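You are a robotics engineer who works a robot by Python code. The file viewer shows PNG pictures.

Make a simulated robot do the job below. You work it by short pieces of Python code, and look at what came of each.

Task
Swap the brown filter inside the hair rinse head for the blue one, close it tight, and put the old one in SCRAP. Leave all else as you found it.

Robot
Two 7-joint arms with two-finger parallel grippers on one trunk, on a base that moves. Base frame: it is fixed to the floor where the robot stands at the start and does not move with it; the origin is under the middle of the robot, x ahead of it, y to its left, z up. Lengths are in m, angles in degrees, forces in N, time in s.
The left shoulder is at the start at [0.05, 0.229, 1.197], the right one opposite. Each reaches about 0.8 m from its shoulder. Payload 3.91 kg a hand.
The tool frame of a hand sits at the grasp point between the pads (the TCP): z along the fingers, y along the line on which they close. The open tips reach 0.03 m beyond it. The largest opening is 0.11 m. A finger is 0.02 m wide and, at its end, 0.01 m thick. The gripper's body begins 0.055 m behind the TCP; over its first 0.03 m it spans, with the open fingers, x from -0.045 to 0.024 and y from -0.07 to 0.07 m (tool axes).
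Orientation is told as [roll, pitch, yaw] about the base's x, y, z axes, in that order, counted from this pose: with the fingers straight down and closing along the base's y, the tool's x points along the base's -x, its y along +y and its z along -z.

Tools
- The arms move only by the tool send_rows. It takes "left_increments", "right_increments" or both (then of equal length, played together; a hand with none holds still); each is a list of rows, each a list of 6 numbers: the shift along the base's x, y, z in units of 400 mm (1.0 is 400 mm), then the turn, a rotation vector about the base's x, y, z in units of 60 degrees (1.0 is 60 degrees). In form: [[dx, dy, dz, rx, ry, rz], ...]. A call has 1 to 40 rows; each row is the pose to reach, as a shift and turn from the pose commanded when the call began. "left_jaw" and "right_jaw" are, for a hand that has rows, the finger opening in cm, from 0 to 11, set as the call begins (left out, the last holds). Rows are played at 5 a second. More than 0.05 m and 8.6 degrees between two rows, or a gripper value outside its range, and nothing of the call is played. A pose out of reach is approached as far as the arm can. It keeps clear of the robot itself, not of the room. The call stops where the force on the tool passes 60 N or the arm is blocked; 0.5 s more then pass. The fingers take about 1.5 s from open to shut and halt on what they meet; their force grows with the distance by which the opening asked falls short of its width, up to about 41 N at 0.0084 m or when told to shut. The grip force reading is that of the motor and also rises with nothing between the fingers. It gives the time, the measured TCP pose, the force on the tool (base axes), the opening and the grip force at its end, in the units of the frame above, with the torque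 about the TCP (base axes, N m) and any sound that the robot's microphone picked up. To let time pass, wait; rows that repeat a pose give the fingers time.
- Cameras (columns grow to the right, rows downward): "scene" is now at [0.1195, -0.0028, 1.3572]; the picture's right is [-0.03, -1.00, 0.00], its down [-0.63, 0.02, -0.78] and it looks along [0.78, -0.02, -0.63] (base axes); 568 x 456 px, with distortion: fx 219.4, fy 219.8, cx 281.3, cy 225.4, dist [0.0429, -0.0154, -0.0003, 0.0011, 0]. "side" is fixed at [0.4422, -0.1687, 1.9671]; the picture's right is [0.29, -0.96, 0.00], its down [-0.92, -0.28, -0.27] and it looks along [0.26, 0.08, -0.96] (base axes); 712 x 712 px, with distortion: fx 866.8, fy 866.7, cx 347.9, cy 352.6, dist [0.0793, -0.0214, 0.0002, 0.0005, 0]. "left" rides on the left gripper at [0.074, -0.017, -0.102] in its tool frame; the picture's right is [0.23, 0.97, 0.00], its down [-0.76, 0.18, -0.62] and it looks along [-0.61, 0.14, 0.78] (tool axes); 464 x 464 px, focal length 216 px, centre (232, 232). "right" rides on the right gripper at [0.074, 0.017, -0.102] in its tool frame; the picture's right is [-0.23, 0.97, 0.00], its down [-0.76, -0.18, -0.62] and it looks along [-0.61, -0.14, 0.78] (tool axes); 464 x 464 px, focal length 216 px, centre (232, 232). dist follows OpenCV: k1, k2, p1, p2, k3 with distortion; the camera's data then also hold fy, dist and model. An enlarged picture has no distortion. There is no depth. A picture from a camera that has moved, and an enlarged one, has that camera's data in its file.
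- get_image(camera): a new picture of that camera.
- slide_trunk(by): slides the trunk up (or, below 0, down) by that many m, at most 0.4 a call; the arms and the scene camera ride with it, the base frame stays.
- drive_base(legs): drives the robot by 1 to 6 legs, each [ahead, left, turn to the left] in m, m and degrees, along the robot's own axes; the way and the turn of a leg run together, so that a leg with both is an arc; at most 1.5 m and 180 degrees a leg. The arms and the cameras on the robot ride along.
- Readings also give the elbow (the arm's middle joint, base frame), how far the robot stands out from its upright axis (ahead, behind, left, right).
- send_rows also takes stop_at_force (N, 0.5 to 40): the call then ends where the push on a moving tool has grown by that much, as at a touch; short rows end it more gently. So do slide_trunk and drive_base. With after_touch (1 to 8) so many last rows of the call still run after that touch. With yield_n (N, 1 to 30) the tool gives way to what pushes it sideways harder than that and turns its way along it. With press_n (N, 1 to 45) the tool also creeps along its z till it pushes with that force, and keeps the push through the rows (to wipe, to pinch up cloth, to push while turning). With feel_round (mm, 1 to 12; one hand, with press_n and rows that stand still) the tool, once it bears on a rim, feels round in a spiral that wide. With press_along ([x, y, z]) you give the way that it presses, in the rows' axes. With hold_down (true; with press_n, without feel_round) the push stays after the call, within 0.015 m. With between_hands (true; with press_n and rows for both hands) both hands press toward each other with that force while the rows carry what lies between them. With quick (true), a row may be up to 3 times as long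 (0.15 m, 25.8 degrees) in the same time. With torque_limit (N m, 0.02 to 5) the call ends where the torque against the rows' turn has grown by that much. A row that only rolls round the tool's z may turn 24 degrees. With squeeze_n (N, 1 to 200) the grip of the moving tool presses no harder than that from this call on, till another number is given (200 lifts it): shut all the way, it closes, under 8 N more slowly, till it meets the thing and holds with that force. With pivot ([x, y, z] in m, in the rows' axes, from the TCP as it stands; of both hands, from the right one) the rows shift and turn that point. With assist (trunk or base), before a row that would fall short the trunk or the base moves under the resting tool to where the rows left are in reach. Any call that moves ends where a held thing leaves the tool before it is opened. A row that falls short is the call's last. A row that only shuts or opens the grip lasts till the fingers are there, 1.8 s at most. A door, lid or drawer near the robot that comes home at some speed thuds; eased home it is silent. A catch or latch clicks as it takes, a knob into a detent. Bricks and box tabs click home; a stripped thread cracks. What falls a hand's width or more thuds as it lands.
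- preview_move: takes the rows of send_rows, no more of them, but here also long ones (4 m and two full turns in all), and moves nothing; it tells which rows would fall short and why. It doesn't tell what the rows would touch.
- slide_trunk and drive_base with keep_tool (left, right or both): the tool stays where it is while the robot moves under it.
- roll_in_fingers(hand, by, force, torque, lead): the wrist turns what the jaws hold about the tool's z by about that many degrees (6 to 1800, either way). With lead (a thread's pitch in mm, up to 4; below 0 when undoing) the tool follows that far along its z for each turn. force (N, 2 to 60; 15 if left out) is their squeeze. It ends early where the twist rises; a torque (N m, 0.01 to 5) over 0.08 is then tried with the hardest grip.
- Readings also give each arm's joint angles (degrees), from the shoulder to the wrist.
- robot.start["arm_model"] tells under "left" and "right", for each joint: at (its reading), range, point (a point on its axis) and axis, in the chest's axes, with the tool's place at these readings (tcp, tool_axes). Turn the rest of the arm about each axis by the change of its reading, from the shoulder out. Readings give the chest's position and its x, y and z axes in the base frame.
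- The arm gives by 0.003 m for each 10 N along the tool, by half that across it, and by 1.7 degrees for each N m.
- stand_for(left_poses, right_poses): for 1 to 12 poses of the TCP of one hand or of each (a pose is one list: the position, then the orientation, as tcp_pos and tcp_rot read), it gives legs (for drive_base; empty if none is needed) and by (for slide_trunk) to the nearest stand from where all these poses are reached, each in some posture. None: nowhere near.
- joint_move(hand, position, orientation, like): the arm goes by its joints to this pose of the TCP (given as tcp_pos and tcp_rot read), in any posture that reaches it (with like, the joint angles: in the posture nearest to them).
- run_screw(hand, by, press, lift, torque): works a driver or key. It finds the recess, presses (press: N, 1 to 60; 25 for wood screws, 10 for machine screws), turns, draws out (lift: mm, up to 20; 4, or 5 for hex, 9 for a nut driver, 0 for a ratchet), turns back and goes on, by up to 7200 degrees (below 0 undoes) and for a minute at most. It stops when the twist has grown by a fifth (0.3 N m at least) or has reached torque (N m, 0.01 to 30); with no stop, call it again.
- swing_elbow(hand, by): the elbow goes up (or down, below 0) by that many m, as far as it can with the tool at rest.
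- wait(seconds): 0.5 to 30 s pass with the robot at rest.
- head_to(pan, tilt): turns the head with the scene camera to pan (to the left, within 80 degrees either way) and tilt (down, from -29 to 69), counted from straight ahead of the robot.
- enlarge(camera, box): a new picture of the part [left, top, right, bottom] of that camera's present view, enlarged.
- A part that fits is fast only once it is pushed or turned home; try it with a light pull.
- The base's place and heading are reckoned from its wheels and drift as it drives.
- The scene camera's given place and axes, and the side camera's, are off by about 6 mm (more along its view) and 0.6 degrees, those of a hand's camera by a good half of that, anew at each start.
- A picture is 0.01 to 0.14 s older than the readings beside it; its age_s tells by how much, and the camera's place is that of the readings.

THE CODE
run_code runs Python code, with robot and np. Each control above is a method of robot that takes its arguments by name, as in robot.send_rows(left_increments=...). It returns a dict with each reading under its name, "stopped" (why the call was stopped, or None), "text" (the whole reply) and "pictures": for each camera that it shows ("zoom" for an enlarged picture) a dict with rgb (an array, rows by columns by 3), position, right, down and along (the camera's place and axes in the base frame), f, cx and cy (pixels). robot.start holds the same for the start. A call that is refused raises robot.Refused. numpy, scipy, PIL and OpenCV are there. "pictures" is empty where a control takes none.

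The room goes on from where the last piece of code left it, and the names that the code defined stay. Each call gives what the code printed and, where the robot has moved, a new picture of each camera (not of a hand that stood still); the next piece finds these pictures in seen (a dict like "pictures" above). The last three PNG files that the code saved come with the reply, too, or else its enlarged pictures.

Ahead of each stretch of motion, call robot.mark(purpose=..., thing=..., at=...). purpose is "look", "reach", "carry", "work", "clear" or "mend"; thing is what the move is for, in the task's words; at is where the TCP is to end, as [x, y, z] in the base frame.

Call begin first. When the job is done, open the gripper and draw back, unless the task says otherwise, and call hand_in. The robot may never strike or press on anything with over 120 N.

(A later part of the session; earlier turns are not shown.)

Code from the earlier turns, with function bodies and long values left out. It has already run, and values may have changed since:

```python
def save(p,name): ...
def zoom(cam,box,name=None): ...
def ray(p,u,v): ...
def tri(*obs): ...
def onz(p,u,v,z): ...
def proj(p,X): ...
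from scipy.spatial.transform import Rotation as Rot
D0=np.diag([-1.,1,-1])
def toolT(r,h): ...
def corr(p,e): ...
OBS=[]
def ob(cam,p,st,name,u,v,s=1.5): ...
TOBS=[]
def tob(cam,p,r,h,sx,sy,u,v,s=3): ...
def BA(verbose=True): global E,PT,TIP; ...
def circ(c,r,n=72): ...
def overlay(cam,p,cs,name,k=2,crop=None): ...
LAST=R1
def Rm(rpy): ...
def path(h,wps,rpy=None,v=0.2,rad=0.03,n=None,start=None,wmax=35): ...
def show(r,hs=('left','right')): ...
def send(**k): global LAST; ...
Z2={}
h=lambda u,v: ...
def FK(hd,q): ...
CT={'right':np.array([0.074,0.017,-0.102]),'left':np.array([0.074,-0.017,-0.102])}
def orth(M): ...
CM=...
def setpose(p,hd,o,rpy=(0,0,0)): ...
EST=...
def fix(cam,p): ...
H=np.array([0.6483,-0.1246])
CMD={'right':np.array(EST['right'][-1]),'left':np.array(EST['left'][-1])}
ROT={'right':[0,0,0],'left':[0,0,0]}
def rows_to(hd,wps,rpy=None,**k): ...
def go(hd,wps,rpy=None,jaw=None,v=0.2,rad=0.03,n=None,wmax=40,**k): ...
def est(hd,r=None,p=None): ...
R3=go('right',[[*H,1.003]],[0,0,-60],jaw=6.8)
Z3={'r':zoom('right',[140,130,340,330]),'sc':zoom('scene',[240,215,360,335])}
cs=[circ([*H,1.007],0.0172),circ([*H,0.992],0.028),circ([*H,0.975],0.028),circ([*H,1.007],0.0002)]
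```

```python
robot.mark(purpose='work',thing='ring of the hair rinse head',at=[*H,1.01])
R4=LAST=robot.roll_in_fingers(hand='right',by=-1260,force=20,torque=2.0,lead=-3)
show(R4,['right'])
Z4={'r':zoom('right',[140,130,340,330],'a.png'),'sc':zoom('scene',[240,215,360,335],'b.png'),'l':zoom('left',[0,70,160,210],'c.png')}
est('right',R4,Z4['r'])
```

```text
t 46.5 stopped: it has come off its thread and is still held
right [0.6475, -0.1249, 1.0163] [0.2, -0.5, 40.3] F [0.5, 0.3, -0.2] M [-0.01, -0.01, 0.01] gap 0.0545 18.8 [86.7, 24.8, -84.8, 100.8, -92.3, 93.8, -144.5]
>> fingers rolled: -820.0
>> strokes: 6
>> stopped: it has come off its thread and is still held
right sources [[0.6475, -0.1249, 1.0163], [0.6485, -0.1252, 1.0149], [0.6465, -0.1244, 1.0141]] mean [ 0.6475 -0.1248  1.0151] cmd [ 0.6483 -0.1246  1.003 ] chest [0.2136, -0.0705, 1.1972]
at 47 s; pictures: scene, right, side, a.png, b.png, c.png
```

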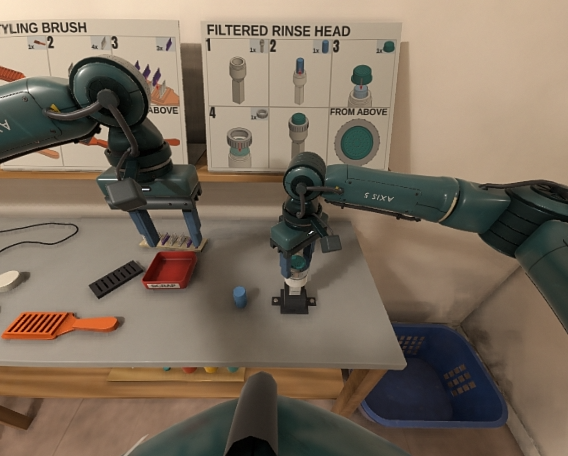

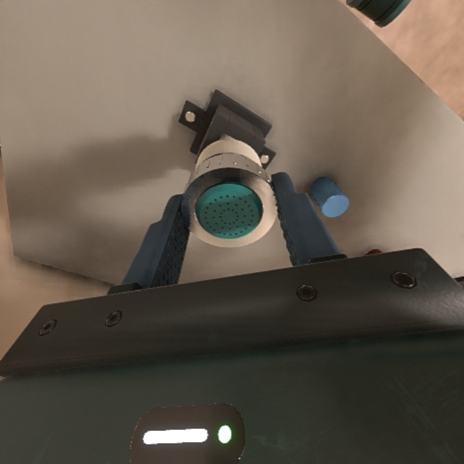

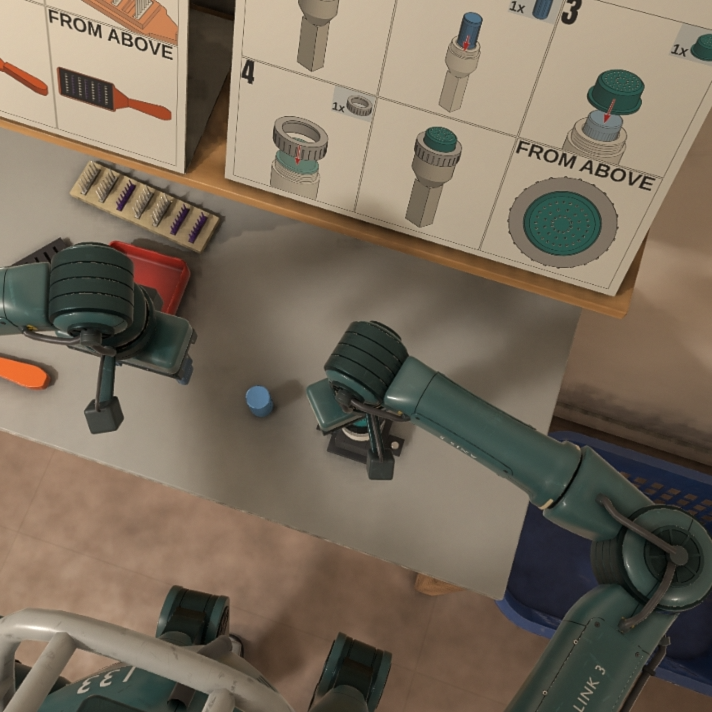

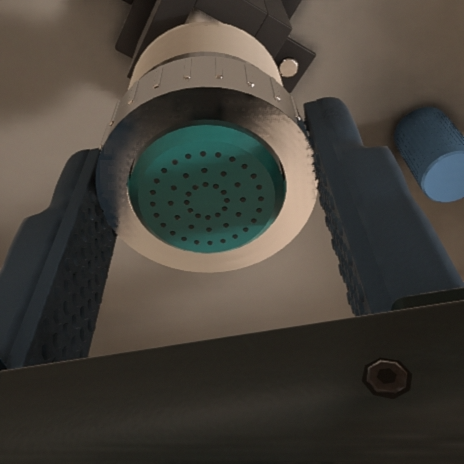

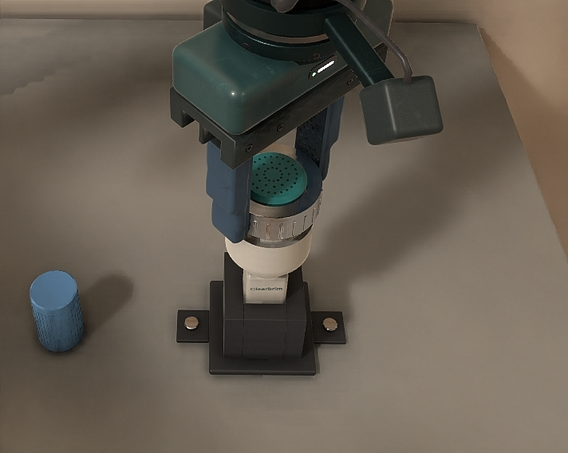

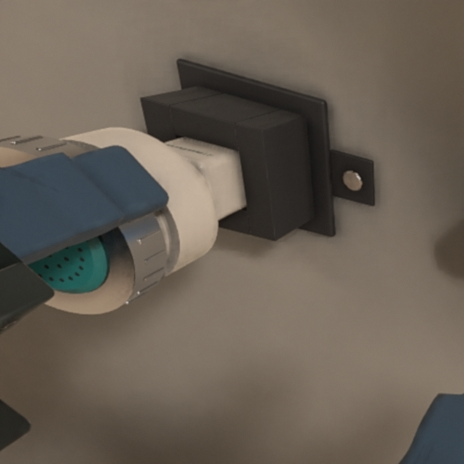

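```python
def fkrot(hd,r=None):
    r=r or LAST; f,Rf=FK(hd,r[hd+'_joint angles']); return Rot.from_matrix(np.array(r['chest axes']).T@Rf@D0).as_euler('xyz',degrees=True).round(2)
print(fkrot('right',R4),fkrot('right',R3))
CMD['right']=np.array([0.6477,-0.1247,1.0150]); ROT['right']=list((fkrot('right',R4)+np.array(R4['right_tcp_rot']))/2)
setpose(Z4['r'],'right',CMD['right'],ROT['right'])
cs=[circ([*H,1.007],0.0172),circ([*H,1.004],0.028),circ([*H,0.987],0.028),circ([*H,1.007],0.0002),circ([*H,1.004],0.0202)]
overlay('right',Z4['r'],cs,'a.png');overlay('scene',Z4['sc'],cs,'b.png',k=3,crop=[170,110,370,310])
n=14
RP=[0.66,-0.315,1.11]
rr=rows_to('right',[[*CMD['right'][:2],1.085],RP],[0,0,40],n=n,rad=0.035)+[None]*3
rr[-3:]=[rr[n-1]]*3
ll=[[0.]*6]*4+rows_to('left',[[*H,1.09],[*H,1.05]],[0,0,0],n=13,rad=0.035)
print(np.abs(np.diff(np.array(ll)[:,:3],axis=0)).max()*.4)
print([round((CMD['left'][1]+a[1]*.4)-(CMD['right'][1]+b[1]*.4),3) for a,b in zip(ll,rr)])
print((np.array(rr)[:7,:3]*400).round(1))
print(robot.preview_move(left_increments=ll,right_increments=rr)['text'])
```

```text
[ 0.24 -0.45 40.31] [-3.100e-01  2.000e-02 -6.014e+01]
0.02788995295625012
[np.float64(0.214), np.float64(0.214), np.float64(0.214), np.float64(0.216), np.float64(0.225), np.float64(0.238), np.float64(0.247), np.float64(0.252), np.float64(0.252), np.float64(0.248), np.float64(0.24), np.float64(0.228), np.float64(0.213), np.float64(0.198), np.float64(0.191), np.float64(0.19), np.float64(0.19)]
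[[  0.    0.    3.7]
 [  0.    0.   13.9]
 [  0.    0.   29.6]
 [  0.1  -1.9  49.6]
 [  1.  -15.4  68. ]
 [  2.6 -39.7  75.2]
 [  4.3 -66.1  78.7]]
every row is in reach
at 47 s; pictures: scene, side, a.png, b.png
```

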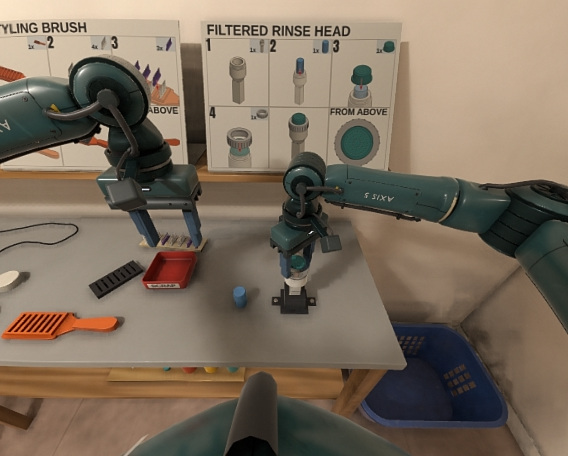

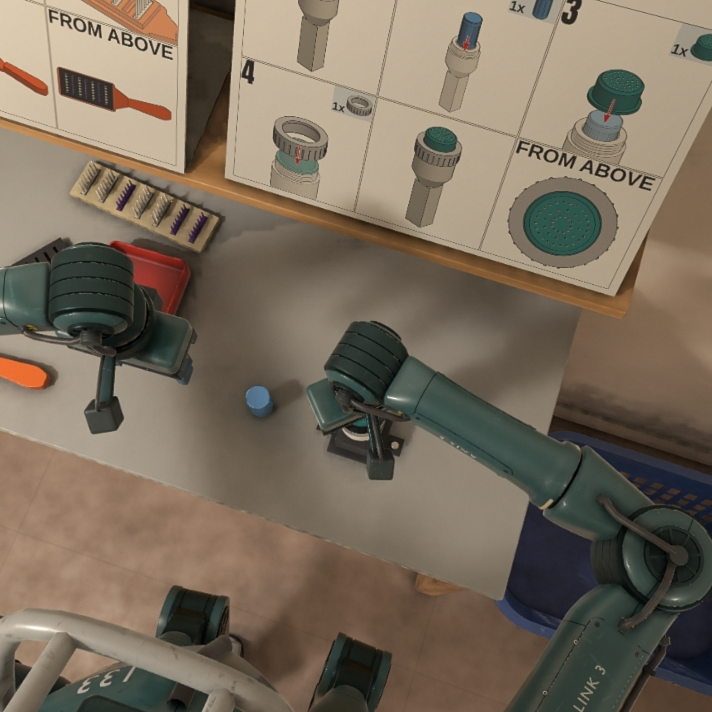

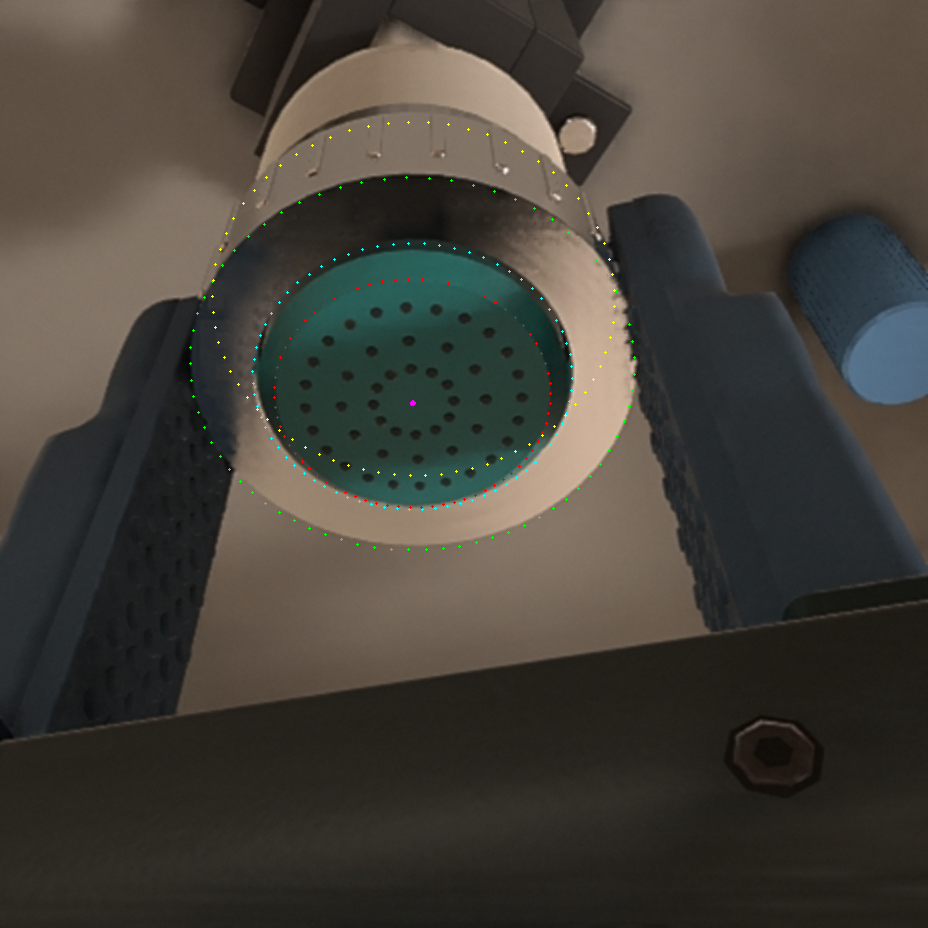

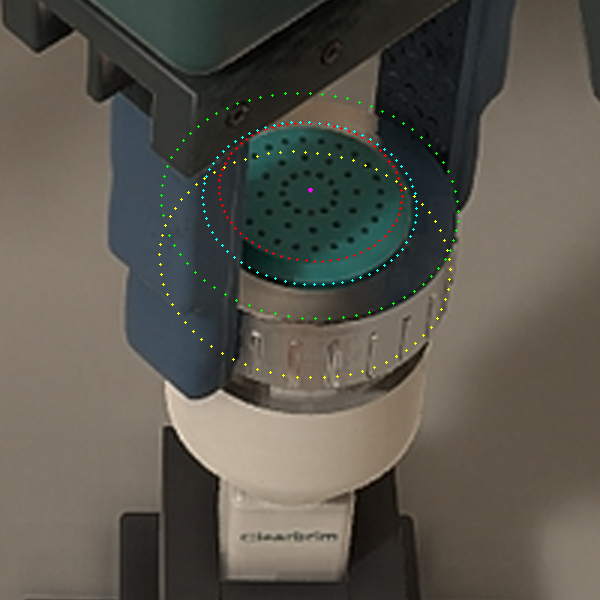

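```python
RING_OFF=(CMD['right'].copy(),list(ROT['right']))
robot.mark(purpose='reach',thing='spray cap of the rinse head (ring held aside)',at=[*H,1.02])
R5=send(left_increments=ll,right_increments=rr,left_jaw=5.6)
CMD['right']=np.array(RP);ROT['right']=[0,0,40];CMD['left']=np.array([*H,1.05])
Z5={'l':zoom('left',[130,105,330,305]),'sc':zoom('scene',[245,220,345,320]),'r':zoom('right',[310,150,430,270])}
est('right',R5,Z5['r']);est('left',R5,Z5['l']);print(fkrot('left'),fkrot('right'))
setpose(Z5['l'],'left',CMD['left']);setpose(Z5['r'],'right',CMD['right'],ROT['right'])
cs=[circ([*H,1.007],0.0172),circ([*H,0.989],0.0222),circ([*H,0.986],0.023),circ([*H,1.007],0.0002)]
overlay('left',Z5['l'],cs,'a.png');overlay('scene',Z5['sc'],cs,'b.png');overlay('right',Z5['r'],cs,'c.png')
```

```text
t 50.4 stopped: None
left [0.6466, -0.124, 1.0498] [0.1, -0.1, 0.1] F [-0.1, 0.8, 1.0] M [0.02, 0.01, -0.02] gap 0.0563 0.1 [96.3, 5.4, -90.1, 84.8, -83.8, 91.1, -100.4]
right [0.6616, -0.3163, 1.1099] [0.3, 0.1, 40.3] F [0.2, -0.1, -0.6] M [0.01, 0.0, -0.01] gap 0.0544 40.0 [93.2, 52.1, -75.4, 103.3, -83.7, 106.1, -167.8]
>> left joints allow a turn about the tool's z of: [70.0, -300.0]
>> right joints allow a turn about the tool's z of: [340.0, 0.0]
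right sources [[0.6616, -0.3163, 1.1099], [0.6616, -0.3165, 1.1089], [0.6599, -0.3158, 1.1096]] mean [ 0.661  -0.3162  1.1095] cmd [ 0.66  -0.315  1.11 ] chest [0.2136, -0.0705, 1.1975]
left sources [[0.6466, -0.124, 1.0498], [0.646, -0.1229, 1.0491], [0.6467, -0.123, 1.0492]] mean [ 0.6465 -0.1233  1.0494] cmd [ 0.6483 -0.1246  1.05  ] chest [0.2136, -0.0705, 1.1975]
[0.04 0.01 0.18] [ 2.600e-01 -2.000e-02  4.022e+01]
at 50 s; pictures: scene, right, left, side, a.png, b.png, c.png
```

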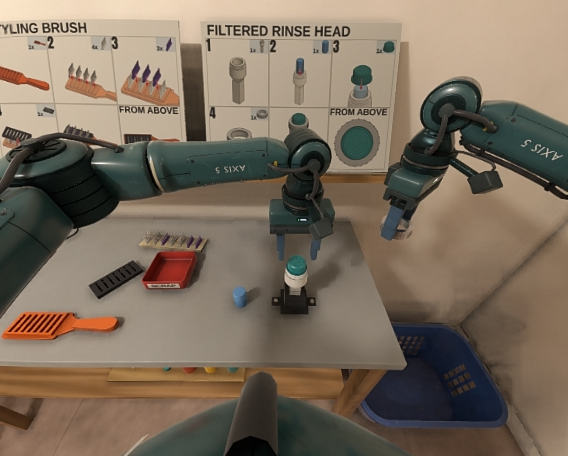

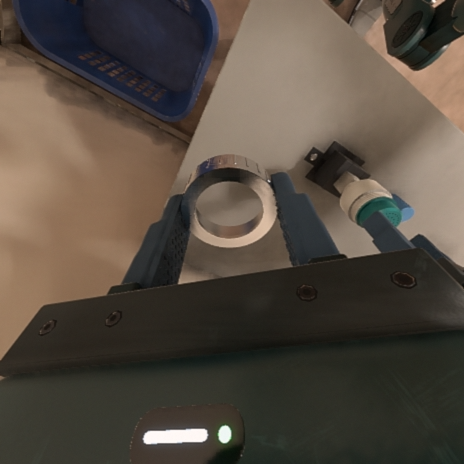

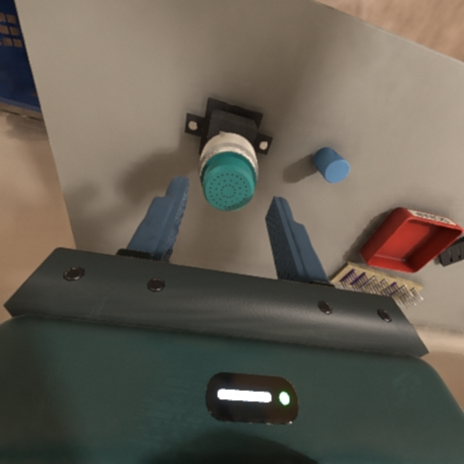

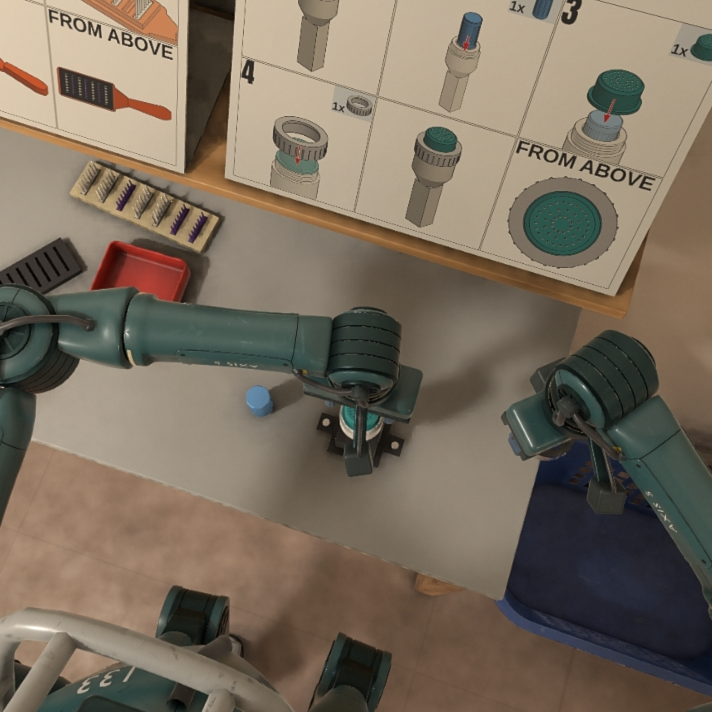

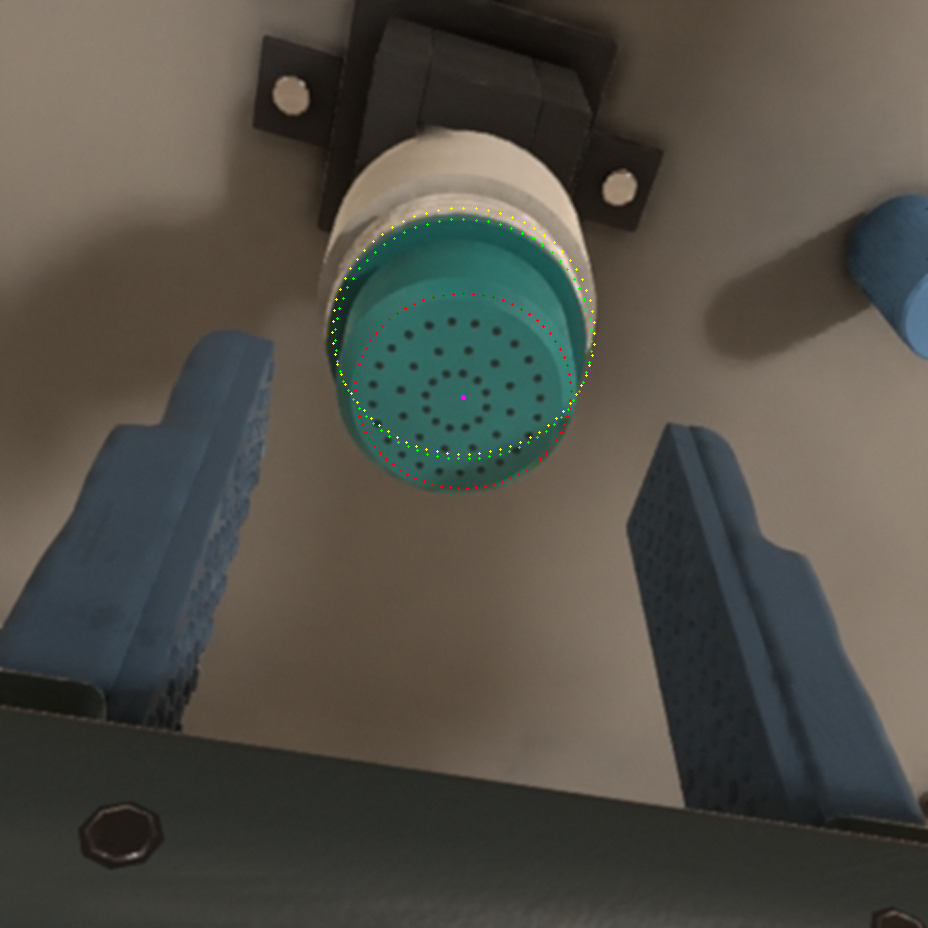

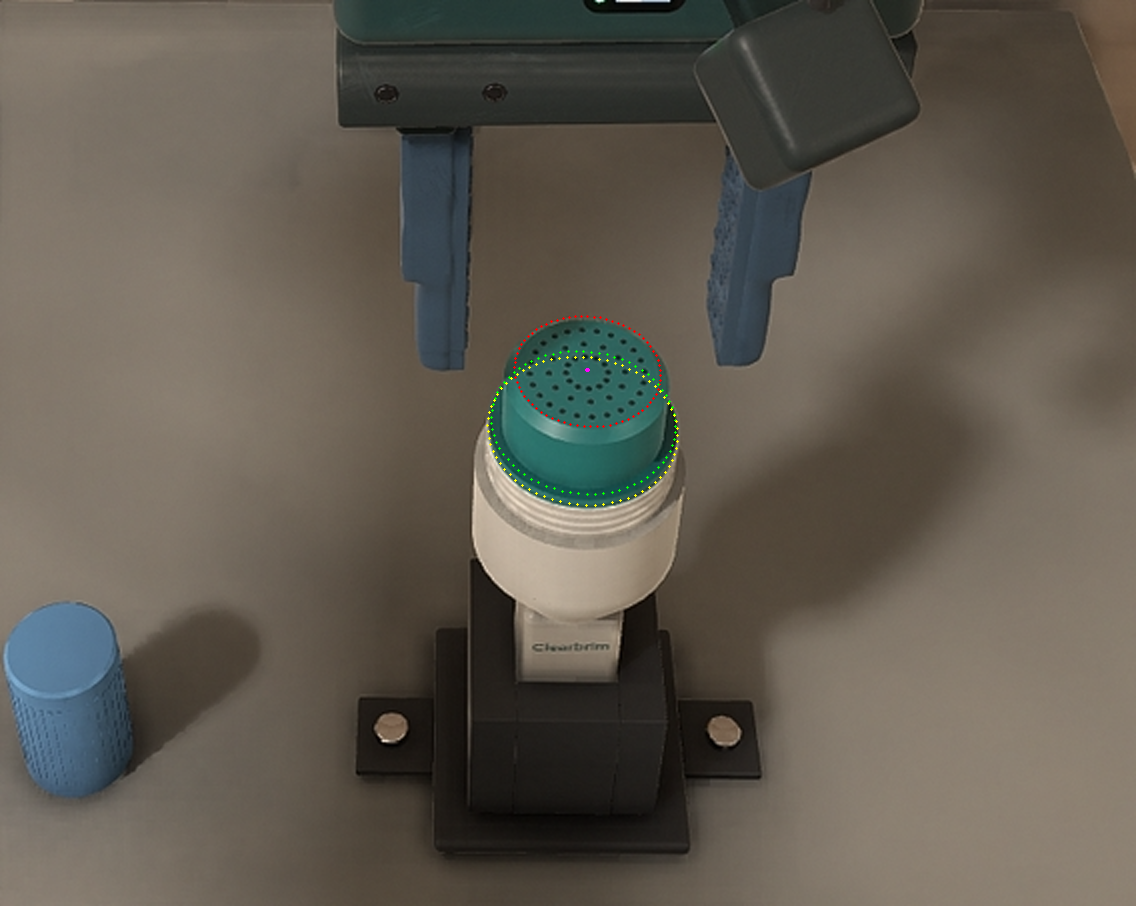

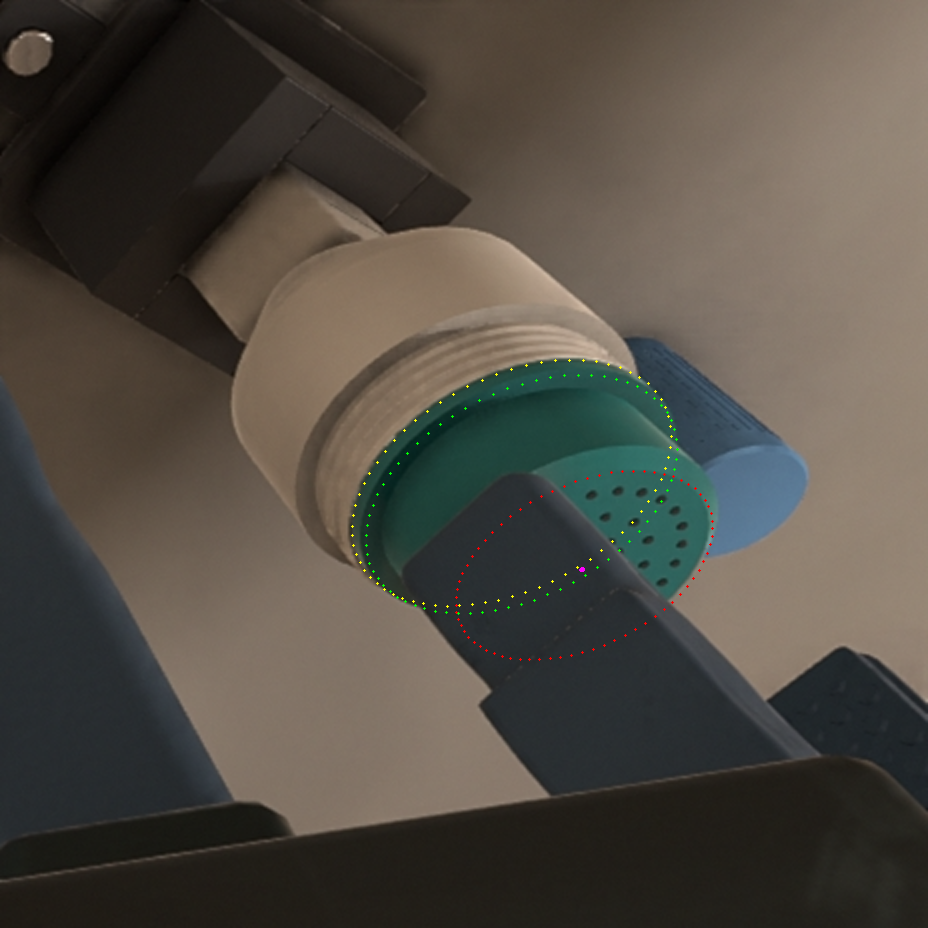

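```python
L5=np.array([0.6468,-0.1235,1.0495])
setpose(Z5['l'],'left',L5,[0.05,0,0.12]); setpose(Z5['r'],'right',[0.6608,-0.316,1.1096],[0.27,0.02,40.25])
RPOSE=([0.6608,-0.316,1.1096],[0.27,0.02,40.25])
ob('left',Z5['l'],1,'cap2',*h(456,401));ob('left',Z5['l'],1,'sL',*h(620,187.5));ob('left',Z5['l'],1,'sR',*h(291,95.5))
ob('scene',Z5['sc'],1,'cap2',*h(587,372));ob('scene',Z5['sc'],1,'sL',*h(391,727));ob('scene',Z5['sc'],1,'sR',*h(724,730.5));ob('scene',Z5['sc'],1,'blue',*h(61.5,647))
ob('right',Z5['r'],1,'sR',*h(31,54),3)
T5=(L5,Rm([0.05,0,0.12]).as_matrix()@D0)
nr=lambda p:{k:x for k,x in p.items() if k!='rgb'}
for c,p,sx,sy,u,v in [('left',Z5['l'],1,-1,273,341),('left',Z5['l'],1,1,667,423),('left',Z5['l'],-1,1,625,527),('scene',Z5['sc'],1,1,464,369),('scene',Z5['sc'],1,-1,718,365)]:
    TOBS.append((c,nr(p),T5,0.056,sx,sy,*h(u,v),1.5))
BA()
print(onz(corr(Z5['l'],E['left']),*h(456,401),1.007)-L5)
```

```text
scene [ 3.5 -4.  -6. ] [-0.34  0.42 -0.47] +- [1.2 1.4 1.2]
side [1.5 1.  2.6] [ 0.2  -0.02  0.22] +- [2.7 2.7 3.5]
left [ 1.1 -0.1  0.1] [0.03 0.13 0.26] +- [0.4 0.9 1.3]
right [ 2.3 -0.2  8.2] [-0.14 -0.19  0.01] +- [0.3 0.9 1.3]
odo [0.1 2.1 0.1] [ 0.   -0.    0.12] tip [-0.3  0.9 -0.6]
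blue [0.6475 0.0102 0.9005] [0.7 0.5 1.9]
cap [ 0.6482 -0.1245  1.0071] [0.6 0.3 1.6]
cap2 [ 0.6474 -0.1244  1.007 ] [1.6 0.4 2.9]
pFL [ 0.6146 -0.089   0.8546] [0.7 0.5 1.9]
pFR [ 0.6126 -0.158   0.8541] [0.7 0.5 1.9]
sL [ 0.6493 -0.0777  0.8565] [0.7 0.4 1.8]
sR [ 0.6461 -0.1718  0.8563] [0.7 0.5 2. ]
tc [ 0.5006 -0.3486  0.8456] [1.5 1.9 4.5]
rms 0.42 []
tips [-0.3 -0.  -0.3 -0.1 -0.3  0.3  0.1  0.4 -0.2 -0.1 -0.4 -0.4 -0.1  0.2
 -0.   0.2 -0.   0.2 -0.1 -0.8 -0.1  0.   0.8 -0.1  0.2 -0.4 -0.1 -0.2
  0.5 -0.   0.2 -0.1  0.6 -0.   0.1 -0.1  0.3  0.2 -0.2  0.3 -0.5  0.2]
[ 0.0006 -0.0009 -0.0425]
at 50 s; pictures: none, as the robot has not moved
```

```python
CMD['left']=L5.copy()
HC=np.array([0.6476,-0.1244])
go('left',[[*HC,1.021]],v=0.08)
def grip(hd,jaw,**k):
    return send(**{hd+'_increments':[[0.]*6],hd+'_jaw':jaw},**k)
R6=grip('left',0,squeeze_n=14)
Z6={'l':zoom('left',[130,130,330,330]),'sc':zoom('scene',[245,220,345,320]),'r':zoom('right',[310,150,430,270])}
est('left',R6,Z6['l'])
setpose(Z6['l'],'left',CMD['left']);setpose(Z6['r'],'right',*RPOSE)
cs=[circ([*HC,1.007],0.0172),circ([*HC,0.9885],0.0222),circ([*HC,0.9855],0.023),circ([*HC,1.007],0.0002)]
overlay('left',Z6['l'],cs,'a.png');overlay('scene',Z6['sc'],cs,'b.png')
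```

```text
t 51.3 stopped: None
left [0.6498, -0.1245, 1.0206] [0.1, -0.1, 0.1] F [0.1, -0.3, 0.2] M [0.0, 0.04, -0.05] gap 0.0563 0.0 [93.8, 5.1, -92.1, 84.6, -86.1, 88.7, -100.6]
>> left joints allow a turn about the tool's z of: [70.0, -270.0]
t 53.1 stopped: None
left [0.6495, -0.1249, 1.0205] [0.1, -0.1, 0.1] F [-1.3, 0.4, 0.6] M [-0.04, 0.02, 0.02] gap 0.0386 10.8 [93.8, 5.1, -92.1, 84.6, -86.1, 88.7, -100.5]
>> left_mean force: [0.04, -0.29, -0.1]
>> right_mean force: [0.19, 0.07, -0.16]
>> left joints allow a turn about the tool's z of: [70.0, -270.0]
left sources [[0.6495, -0.1249, 1.0205], [0.6486, -0.1257, 1.0217], [0.6485, -0.1243, 1.0214]] mean [ 0.6489 -0.125   1.0212] cmd [ 0.6476 -0.1244  1.021 ] chest [0.2136, -0.0705, 1.1975]
at 53 s; pictures: scene, left, side, a.png, b.png
```

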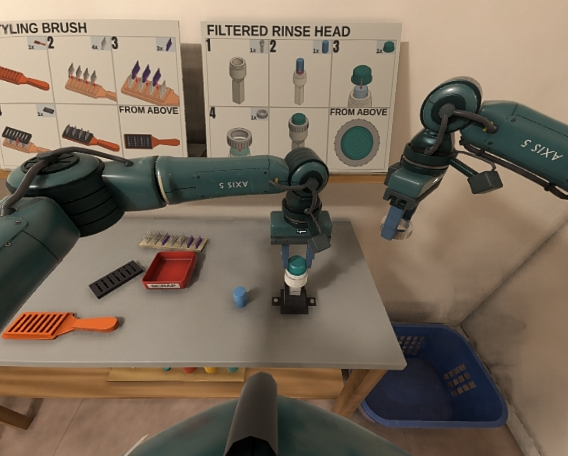

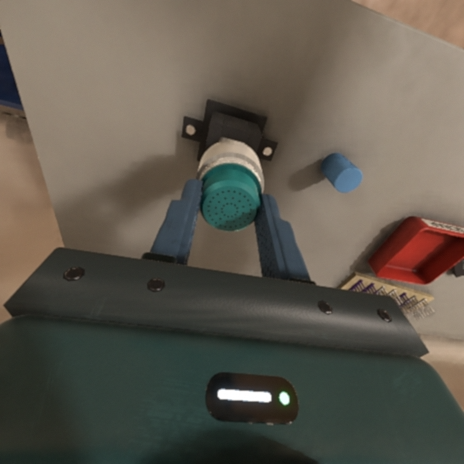

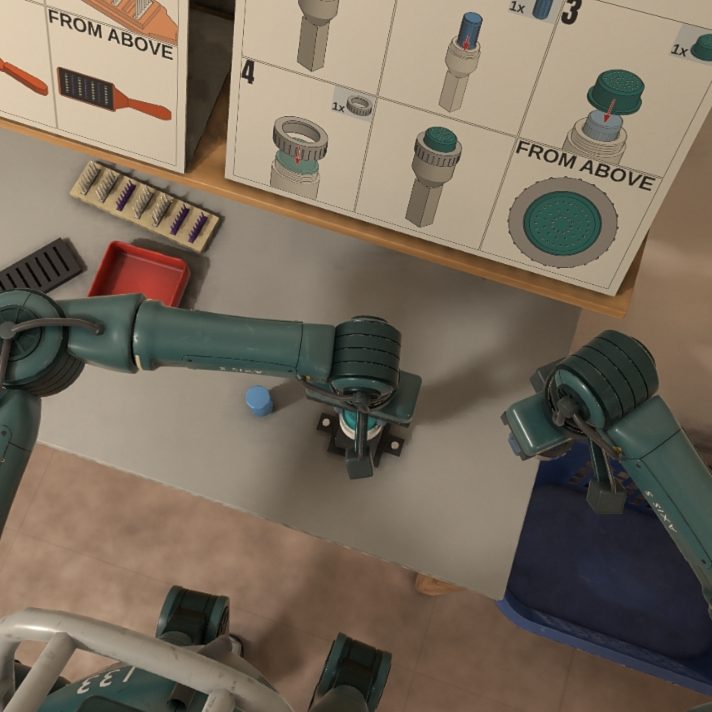

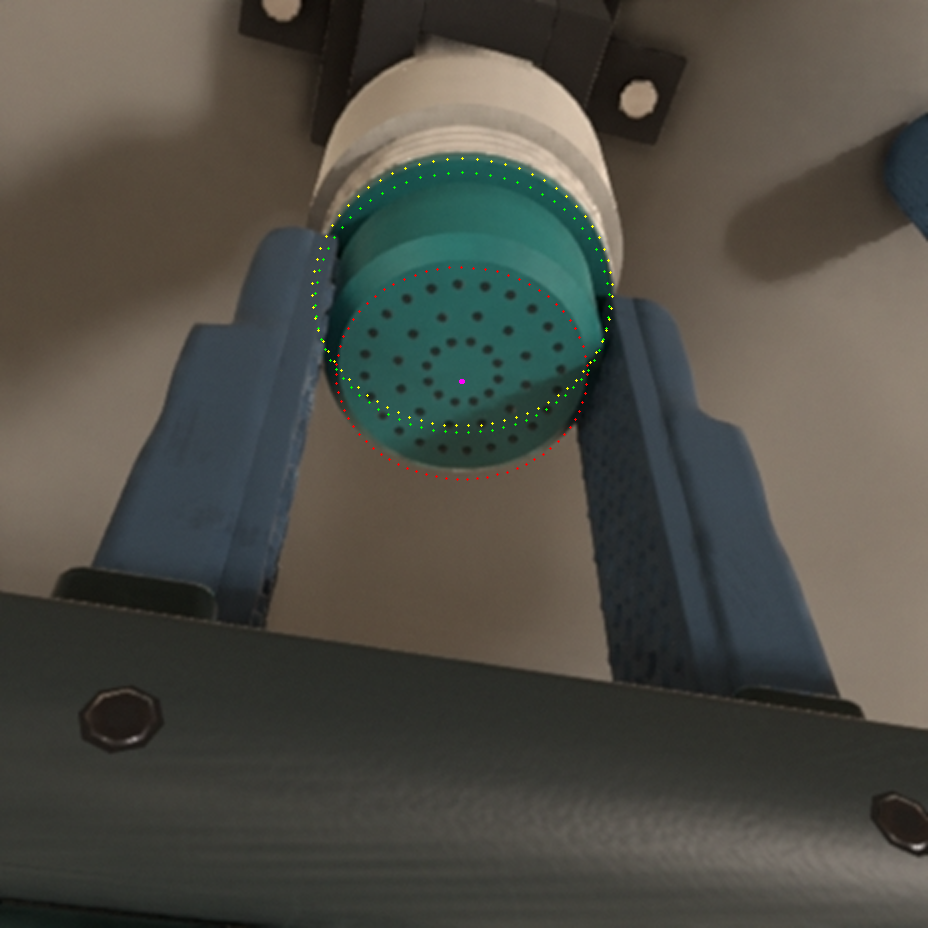

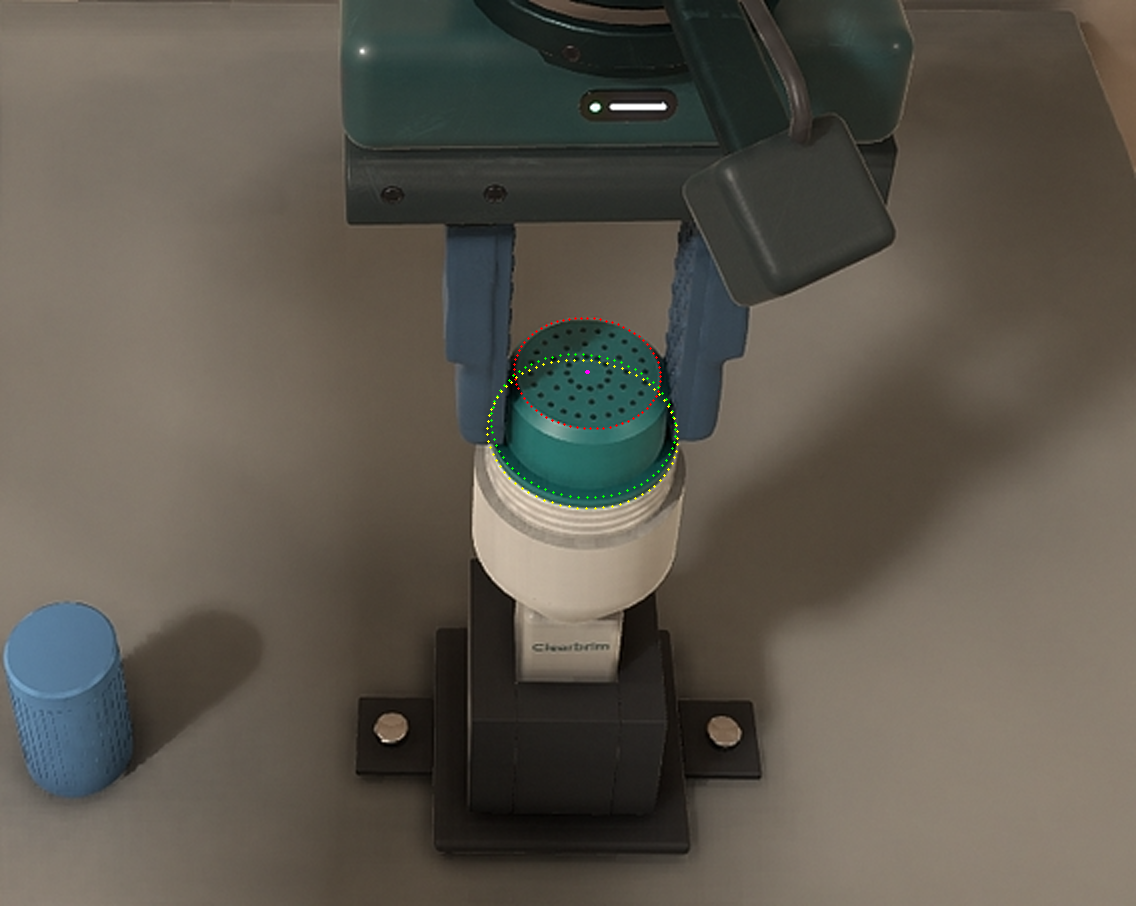

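```python
CMD['left']=np.array([0.6488,-0.1248,1.0212]); CAP_ON=CMD['left'].copy()
CP=np.array([0.578,0.005])
robot.mark(purpose='carry',thing='spray cap of the rinse head',at=[*CP,0.886])
r=go('left',[[*CAP_ON[:2],1.08],[*CP,1.04],[*CP,0.895]],v=0.2,rad=[0.028,0.06])
Z7={'l':zoom('left',[130,130,330,330],'a.png'),'sc':zoom('scene',[245,230,345,330]),'r':zoom('right',[310,150,430,270])}
est('left',r,Z7['l'])
setpose(Z7['r'],'right',*RPOSE)
cs=[circ([*HC,1.0025],0.0138),circ([*HC,0.9855],0.023),circ([*HC,0.9855],0.0163)]
overlay('right',Z7['r'],cs,'c.png');overlay('scene',Z7['sc'],cs,'b.png')
```

```text
t 56.2 stopped: None
left [0.5792, 0.0044, 0.8939] [0.1, -0.1, 0.0] F [0.3, -0.3, 0.4] M [-0.01, 0.03, 0.0] gap 0.0386 11.5 [81.3, 29.7, -102.4, 113.6, -103.9, 78.0, -93.8]
>> left joints allow a turn about the tool's z of: [80.0, -280.0]
left sources [[0.5792, 0.0044, 0.8939], [0.5785, 0.0047, 0.8943], [0.5774, 0.0052, 0.8934]] mean [0.5784 0.0048 0.8939] cmd [0.578 0.005 0.895] chest [0.2136, -0.0705, 1.1972]
at 56 s; pictures: scene, left, side, a.png, c.png, b.png
```

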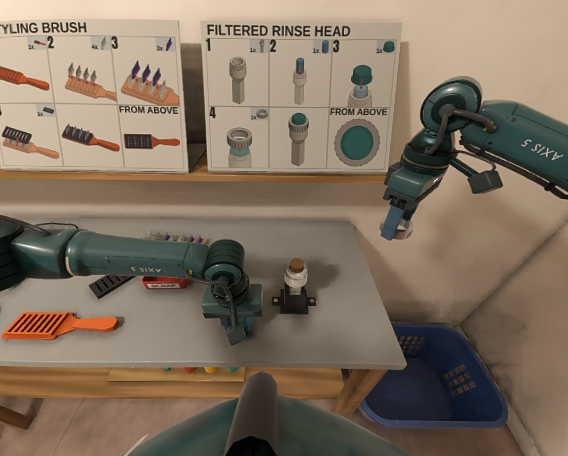

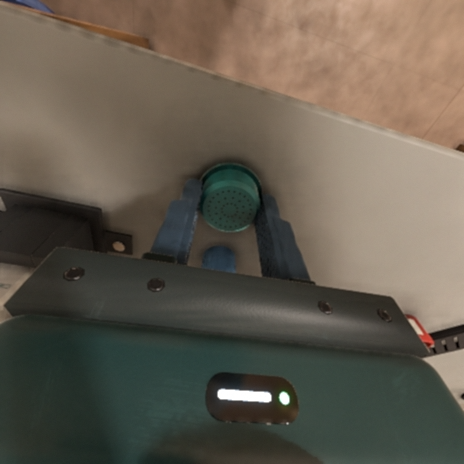

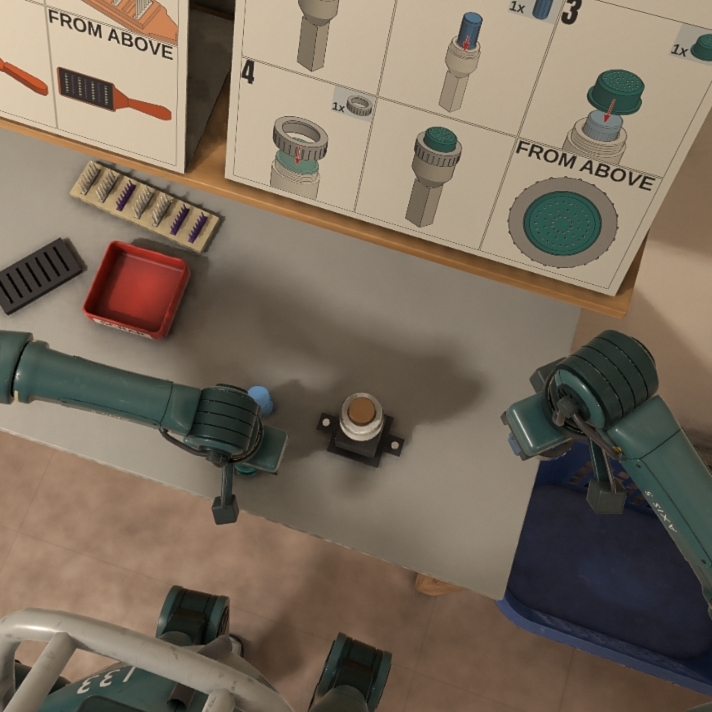

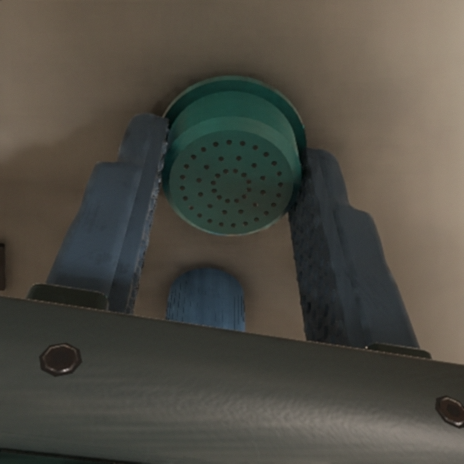

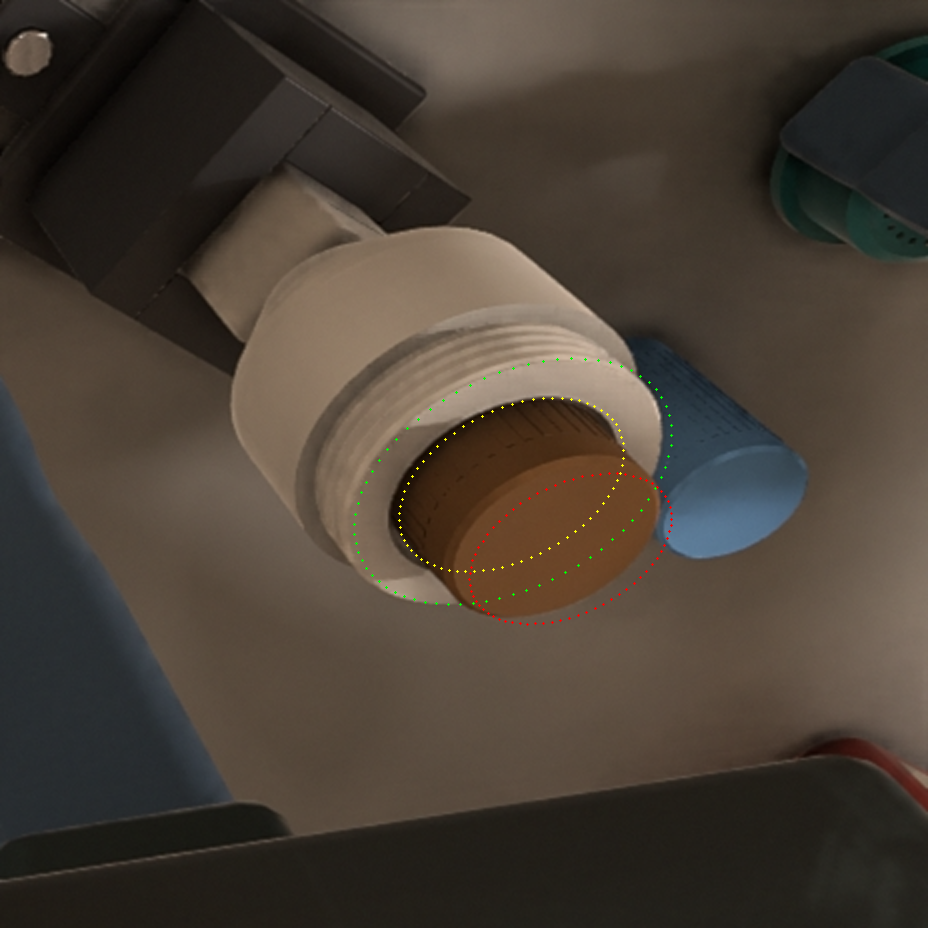

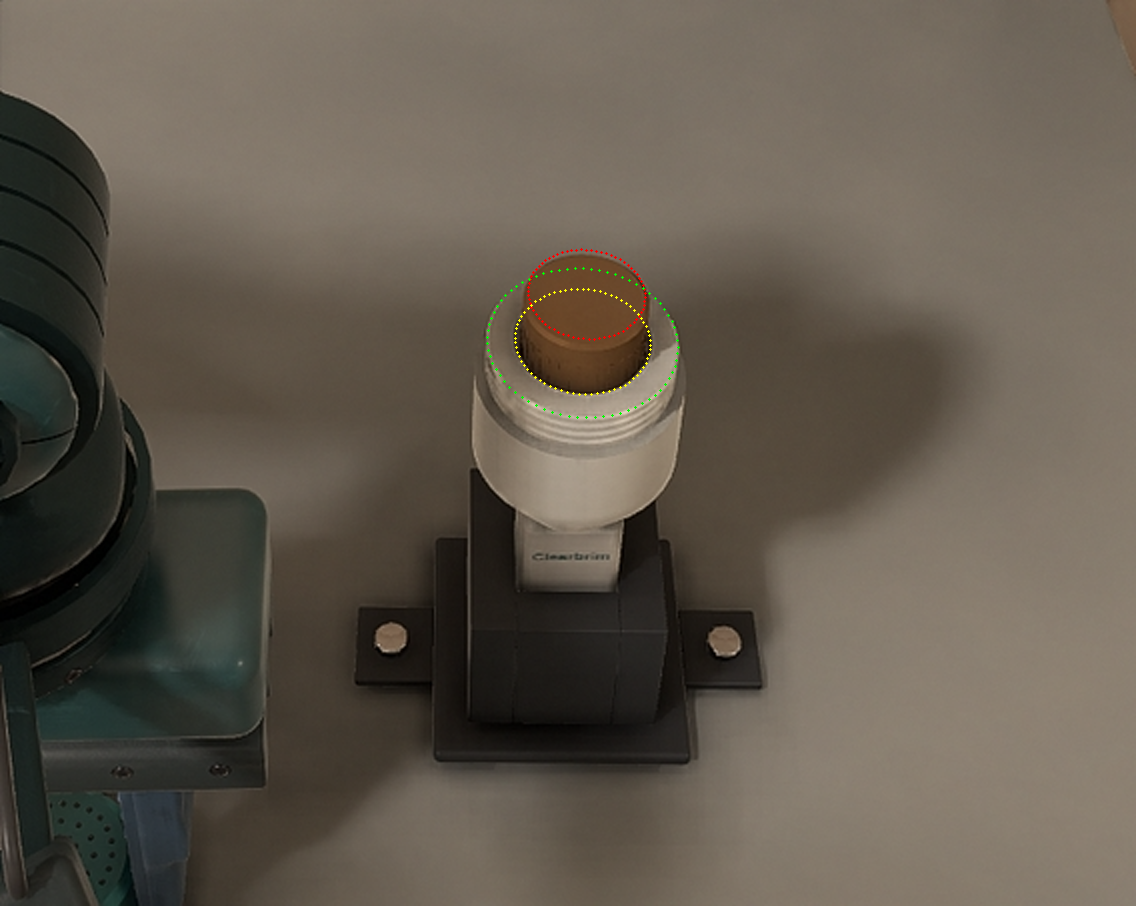

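```python
def down(hd,d,step=0.002,f=3,**k):
    n=int(np.ceil(d/step)); rows=[[0,0,-d*(i+1)/n/0.4,0,0,0] for i in range(n)]
    r=send(**{hd+'_increments':rows},stop_at_force=f,**k)
    if r['stopped'] is None: CMD[hd]=CMD[hd]-[0,0,d]
    else: CMD[hd][2]=est(hd)[2]
    return r
r=down('left',0.014)
Z8={'l':zoom('left',[130,130,330,330],'a.png'),'sd':zoom('side',[300,365,420,485])}
cs=[circ([*HC,1.0005],0.0138),circ([*HC,0.9855],0.023),circ([*HC,0.9855],0.0163)]
overlay('side',Z8['sd'],cs,'b.png',crop=[180,100,560,480])
```

```text
t 58.0 stopped: stopped in row 7 (left hand): the force on the tool changed by as much as was asked; the commanded pose now lies on the row's line, as far along as the tool got
left [0.5789, 0.0033, 0.8866] [0.1, -0.1, 0.1] F [-0.7, 0.6, 0.6] M [-0.01, 0.01, -0.02] gap 0.0386 11.2 [80.5, 29.3, -102.9, 112.9, -104.8, 77.4, -93.8]
>> left joints allow a turn about the tool's z of: [80.0, -280.0]
>> stopped in row 7 (left hand): the force on the tool changed by as much as was asked; the commanded pose now lies on the row's line, as far along as the tool got
left sources [[0.5789, 0.0033, 0.8866], [0.577, 0.0034, 0.8854], [0.5776, 0.0041, 0.8859]] mean [0.5778 0.0036 0.8859] cmd [0.578 0.005 0.895] chest [0.2136, -0.0705, 1.1972]
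at 58 s; pictures: scene, left, side, a.png, b.png
```

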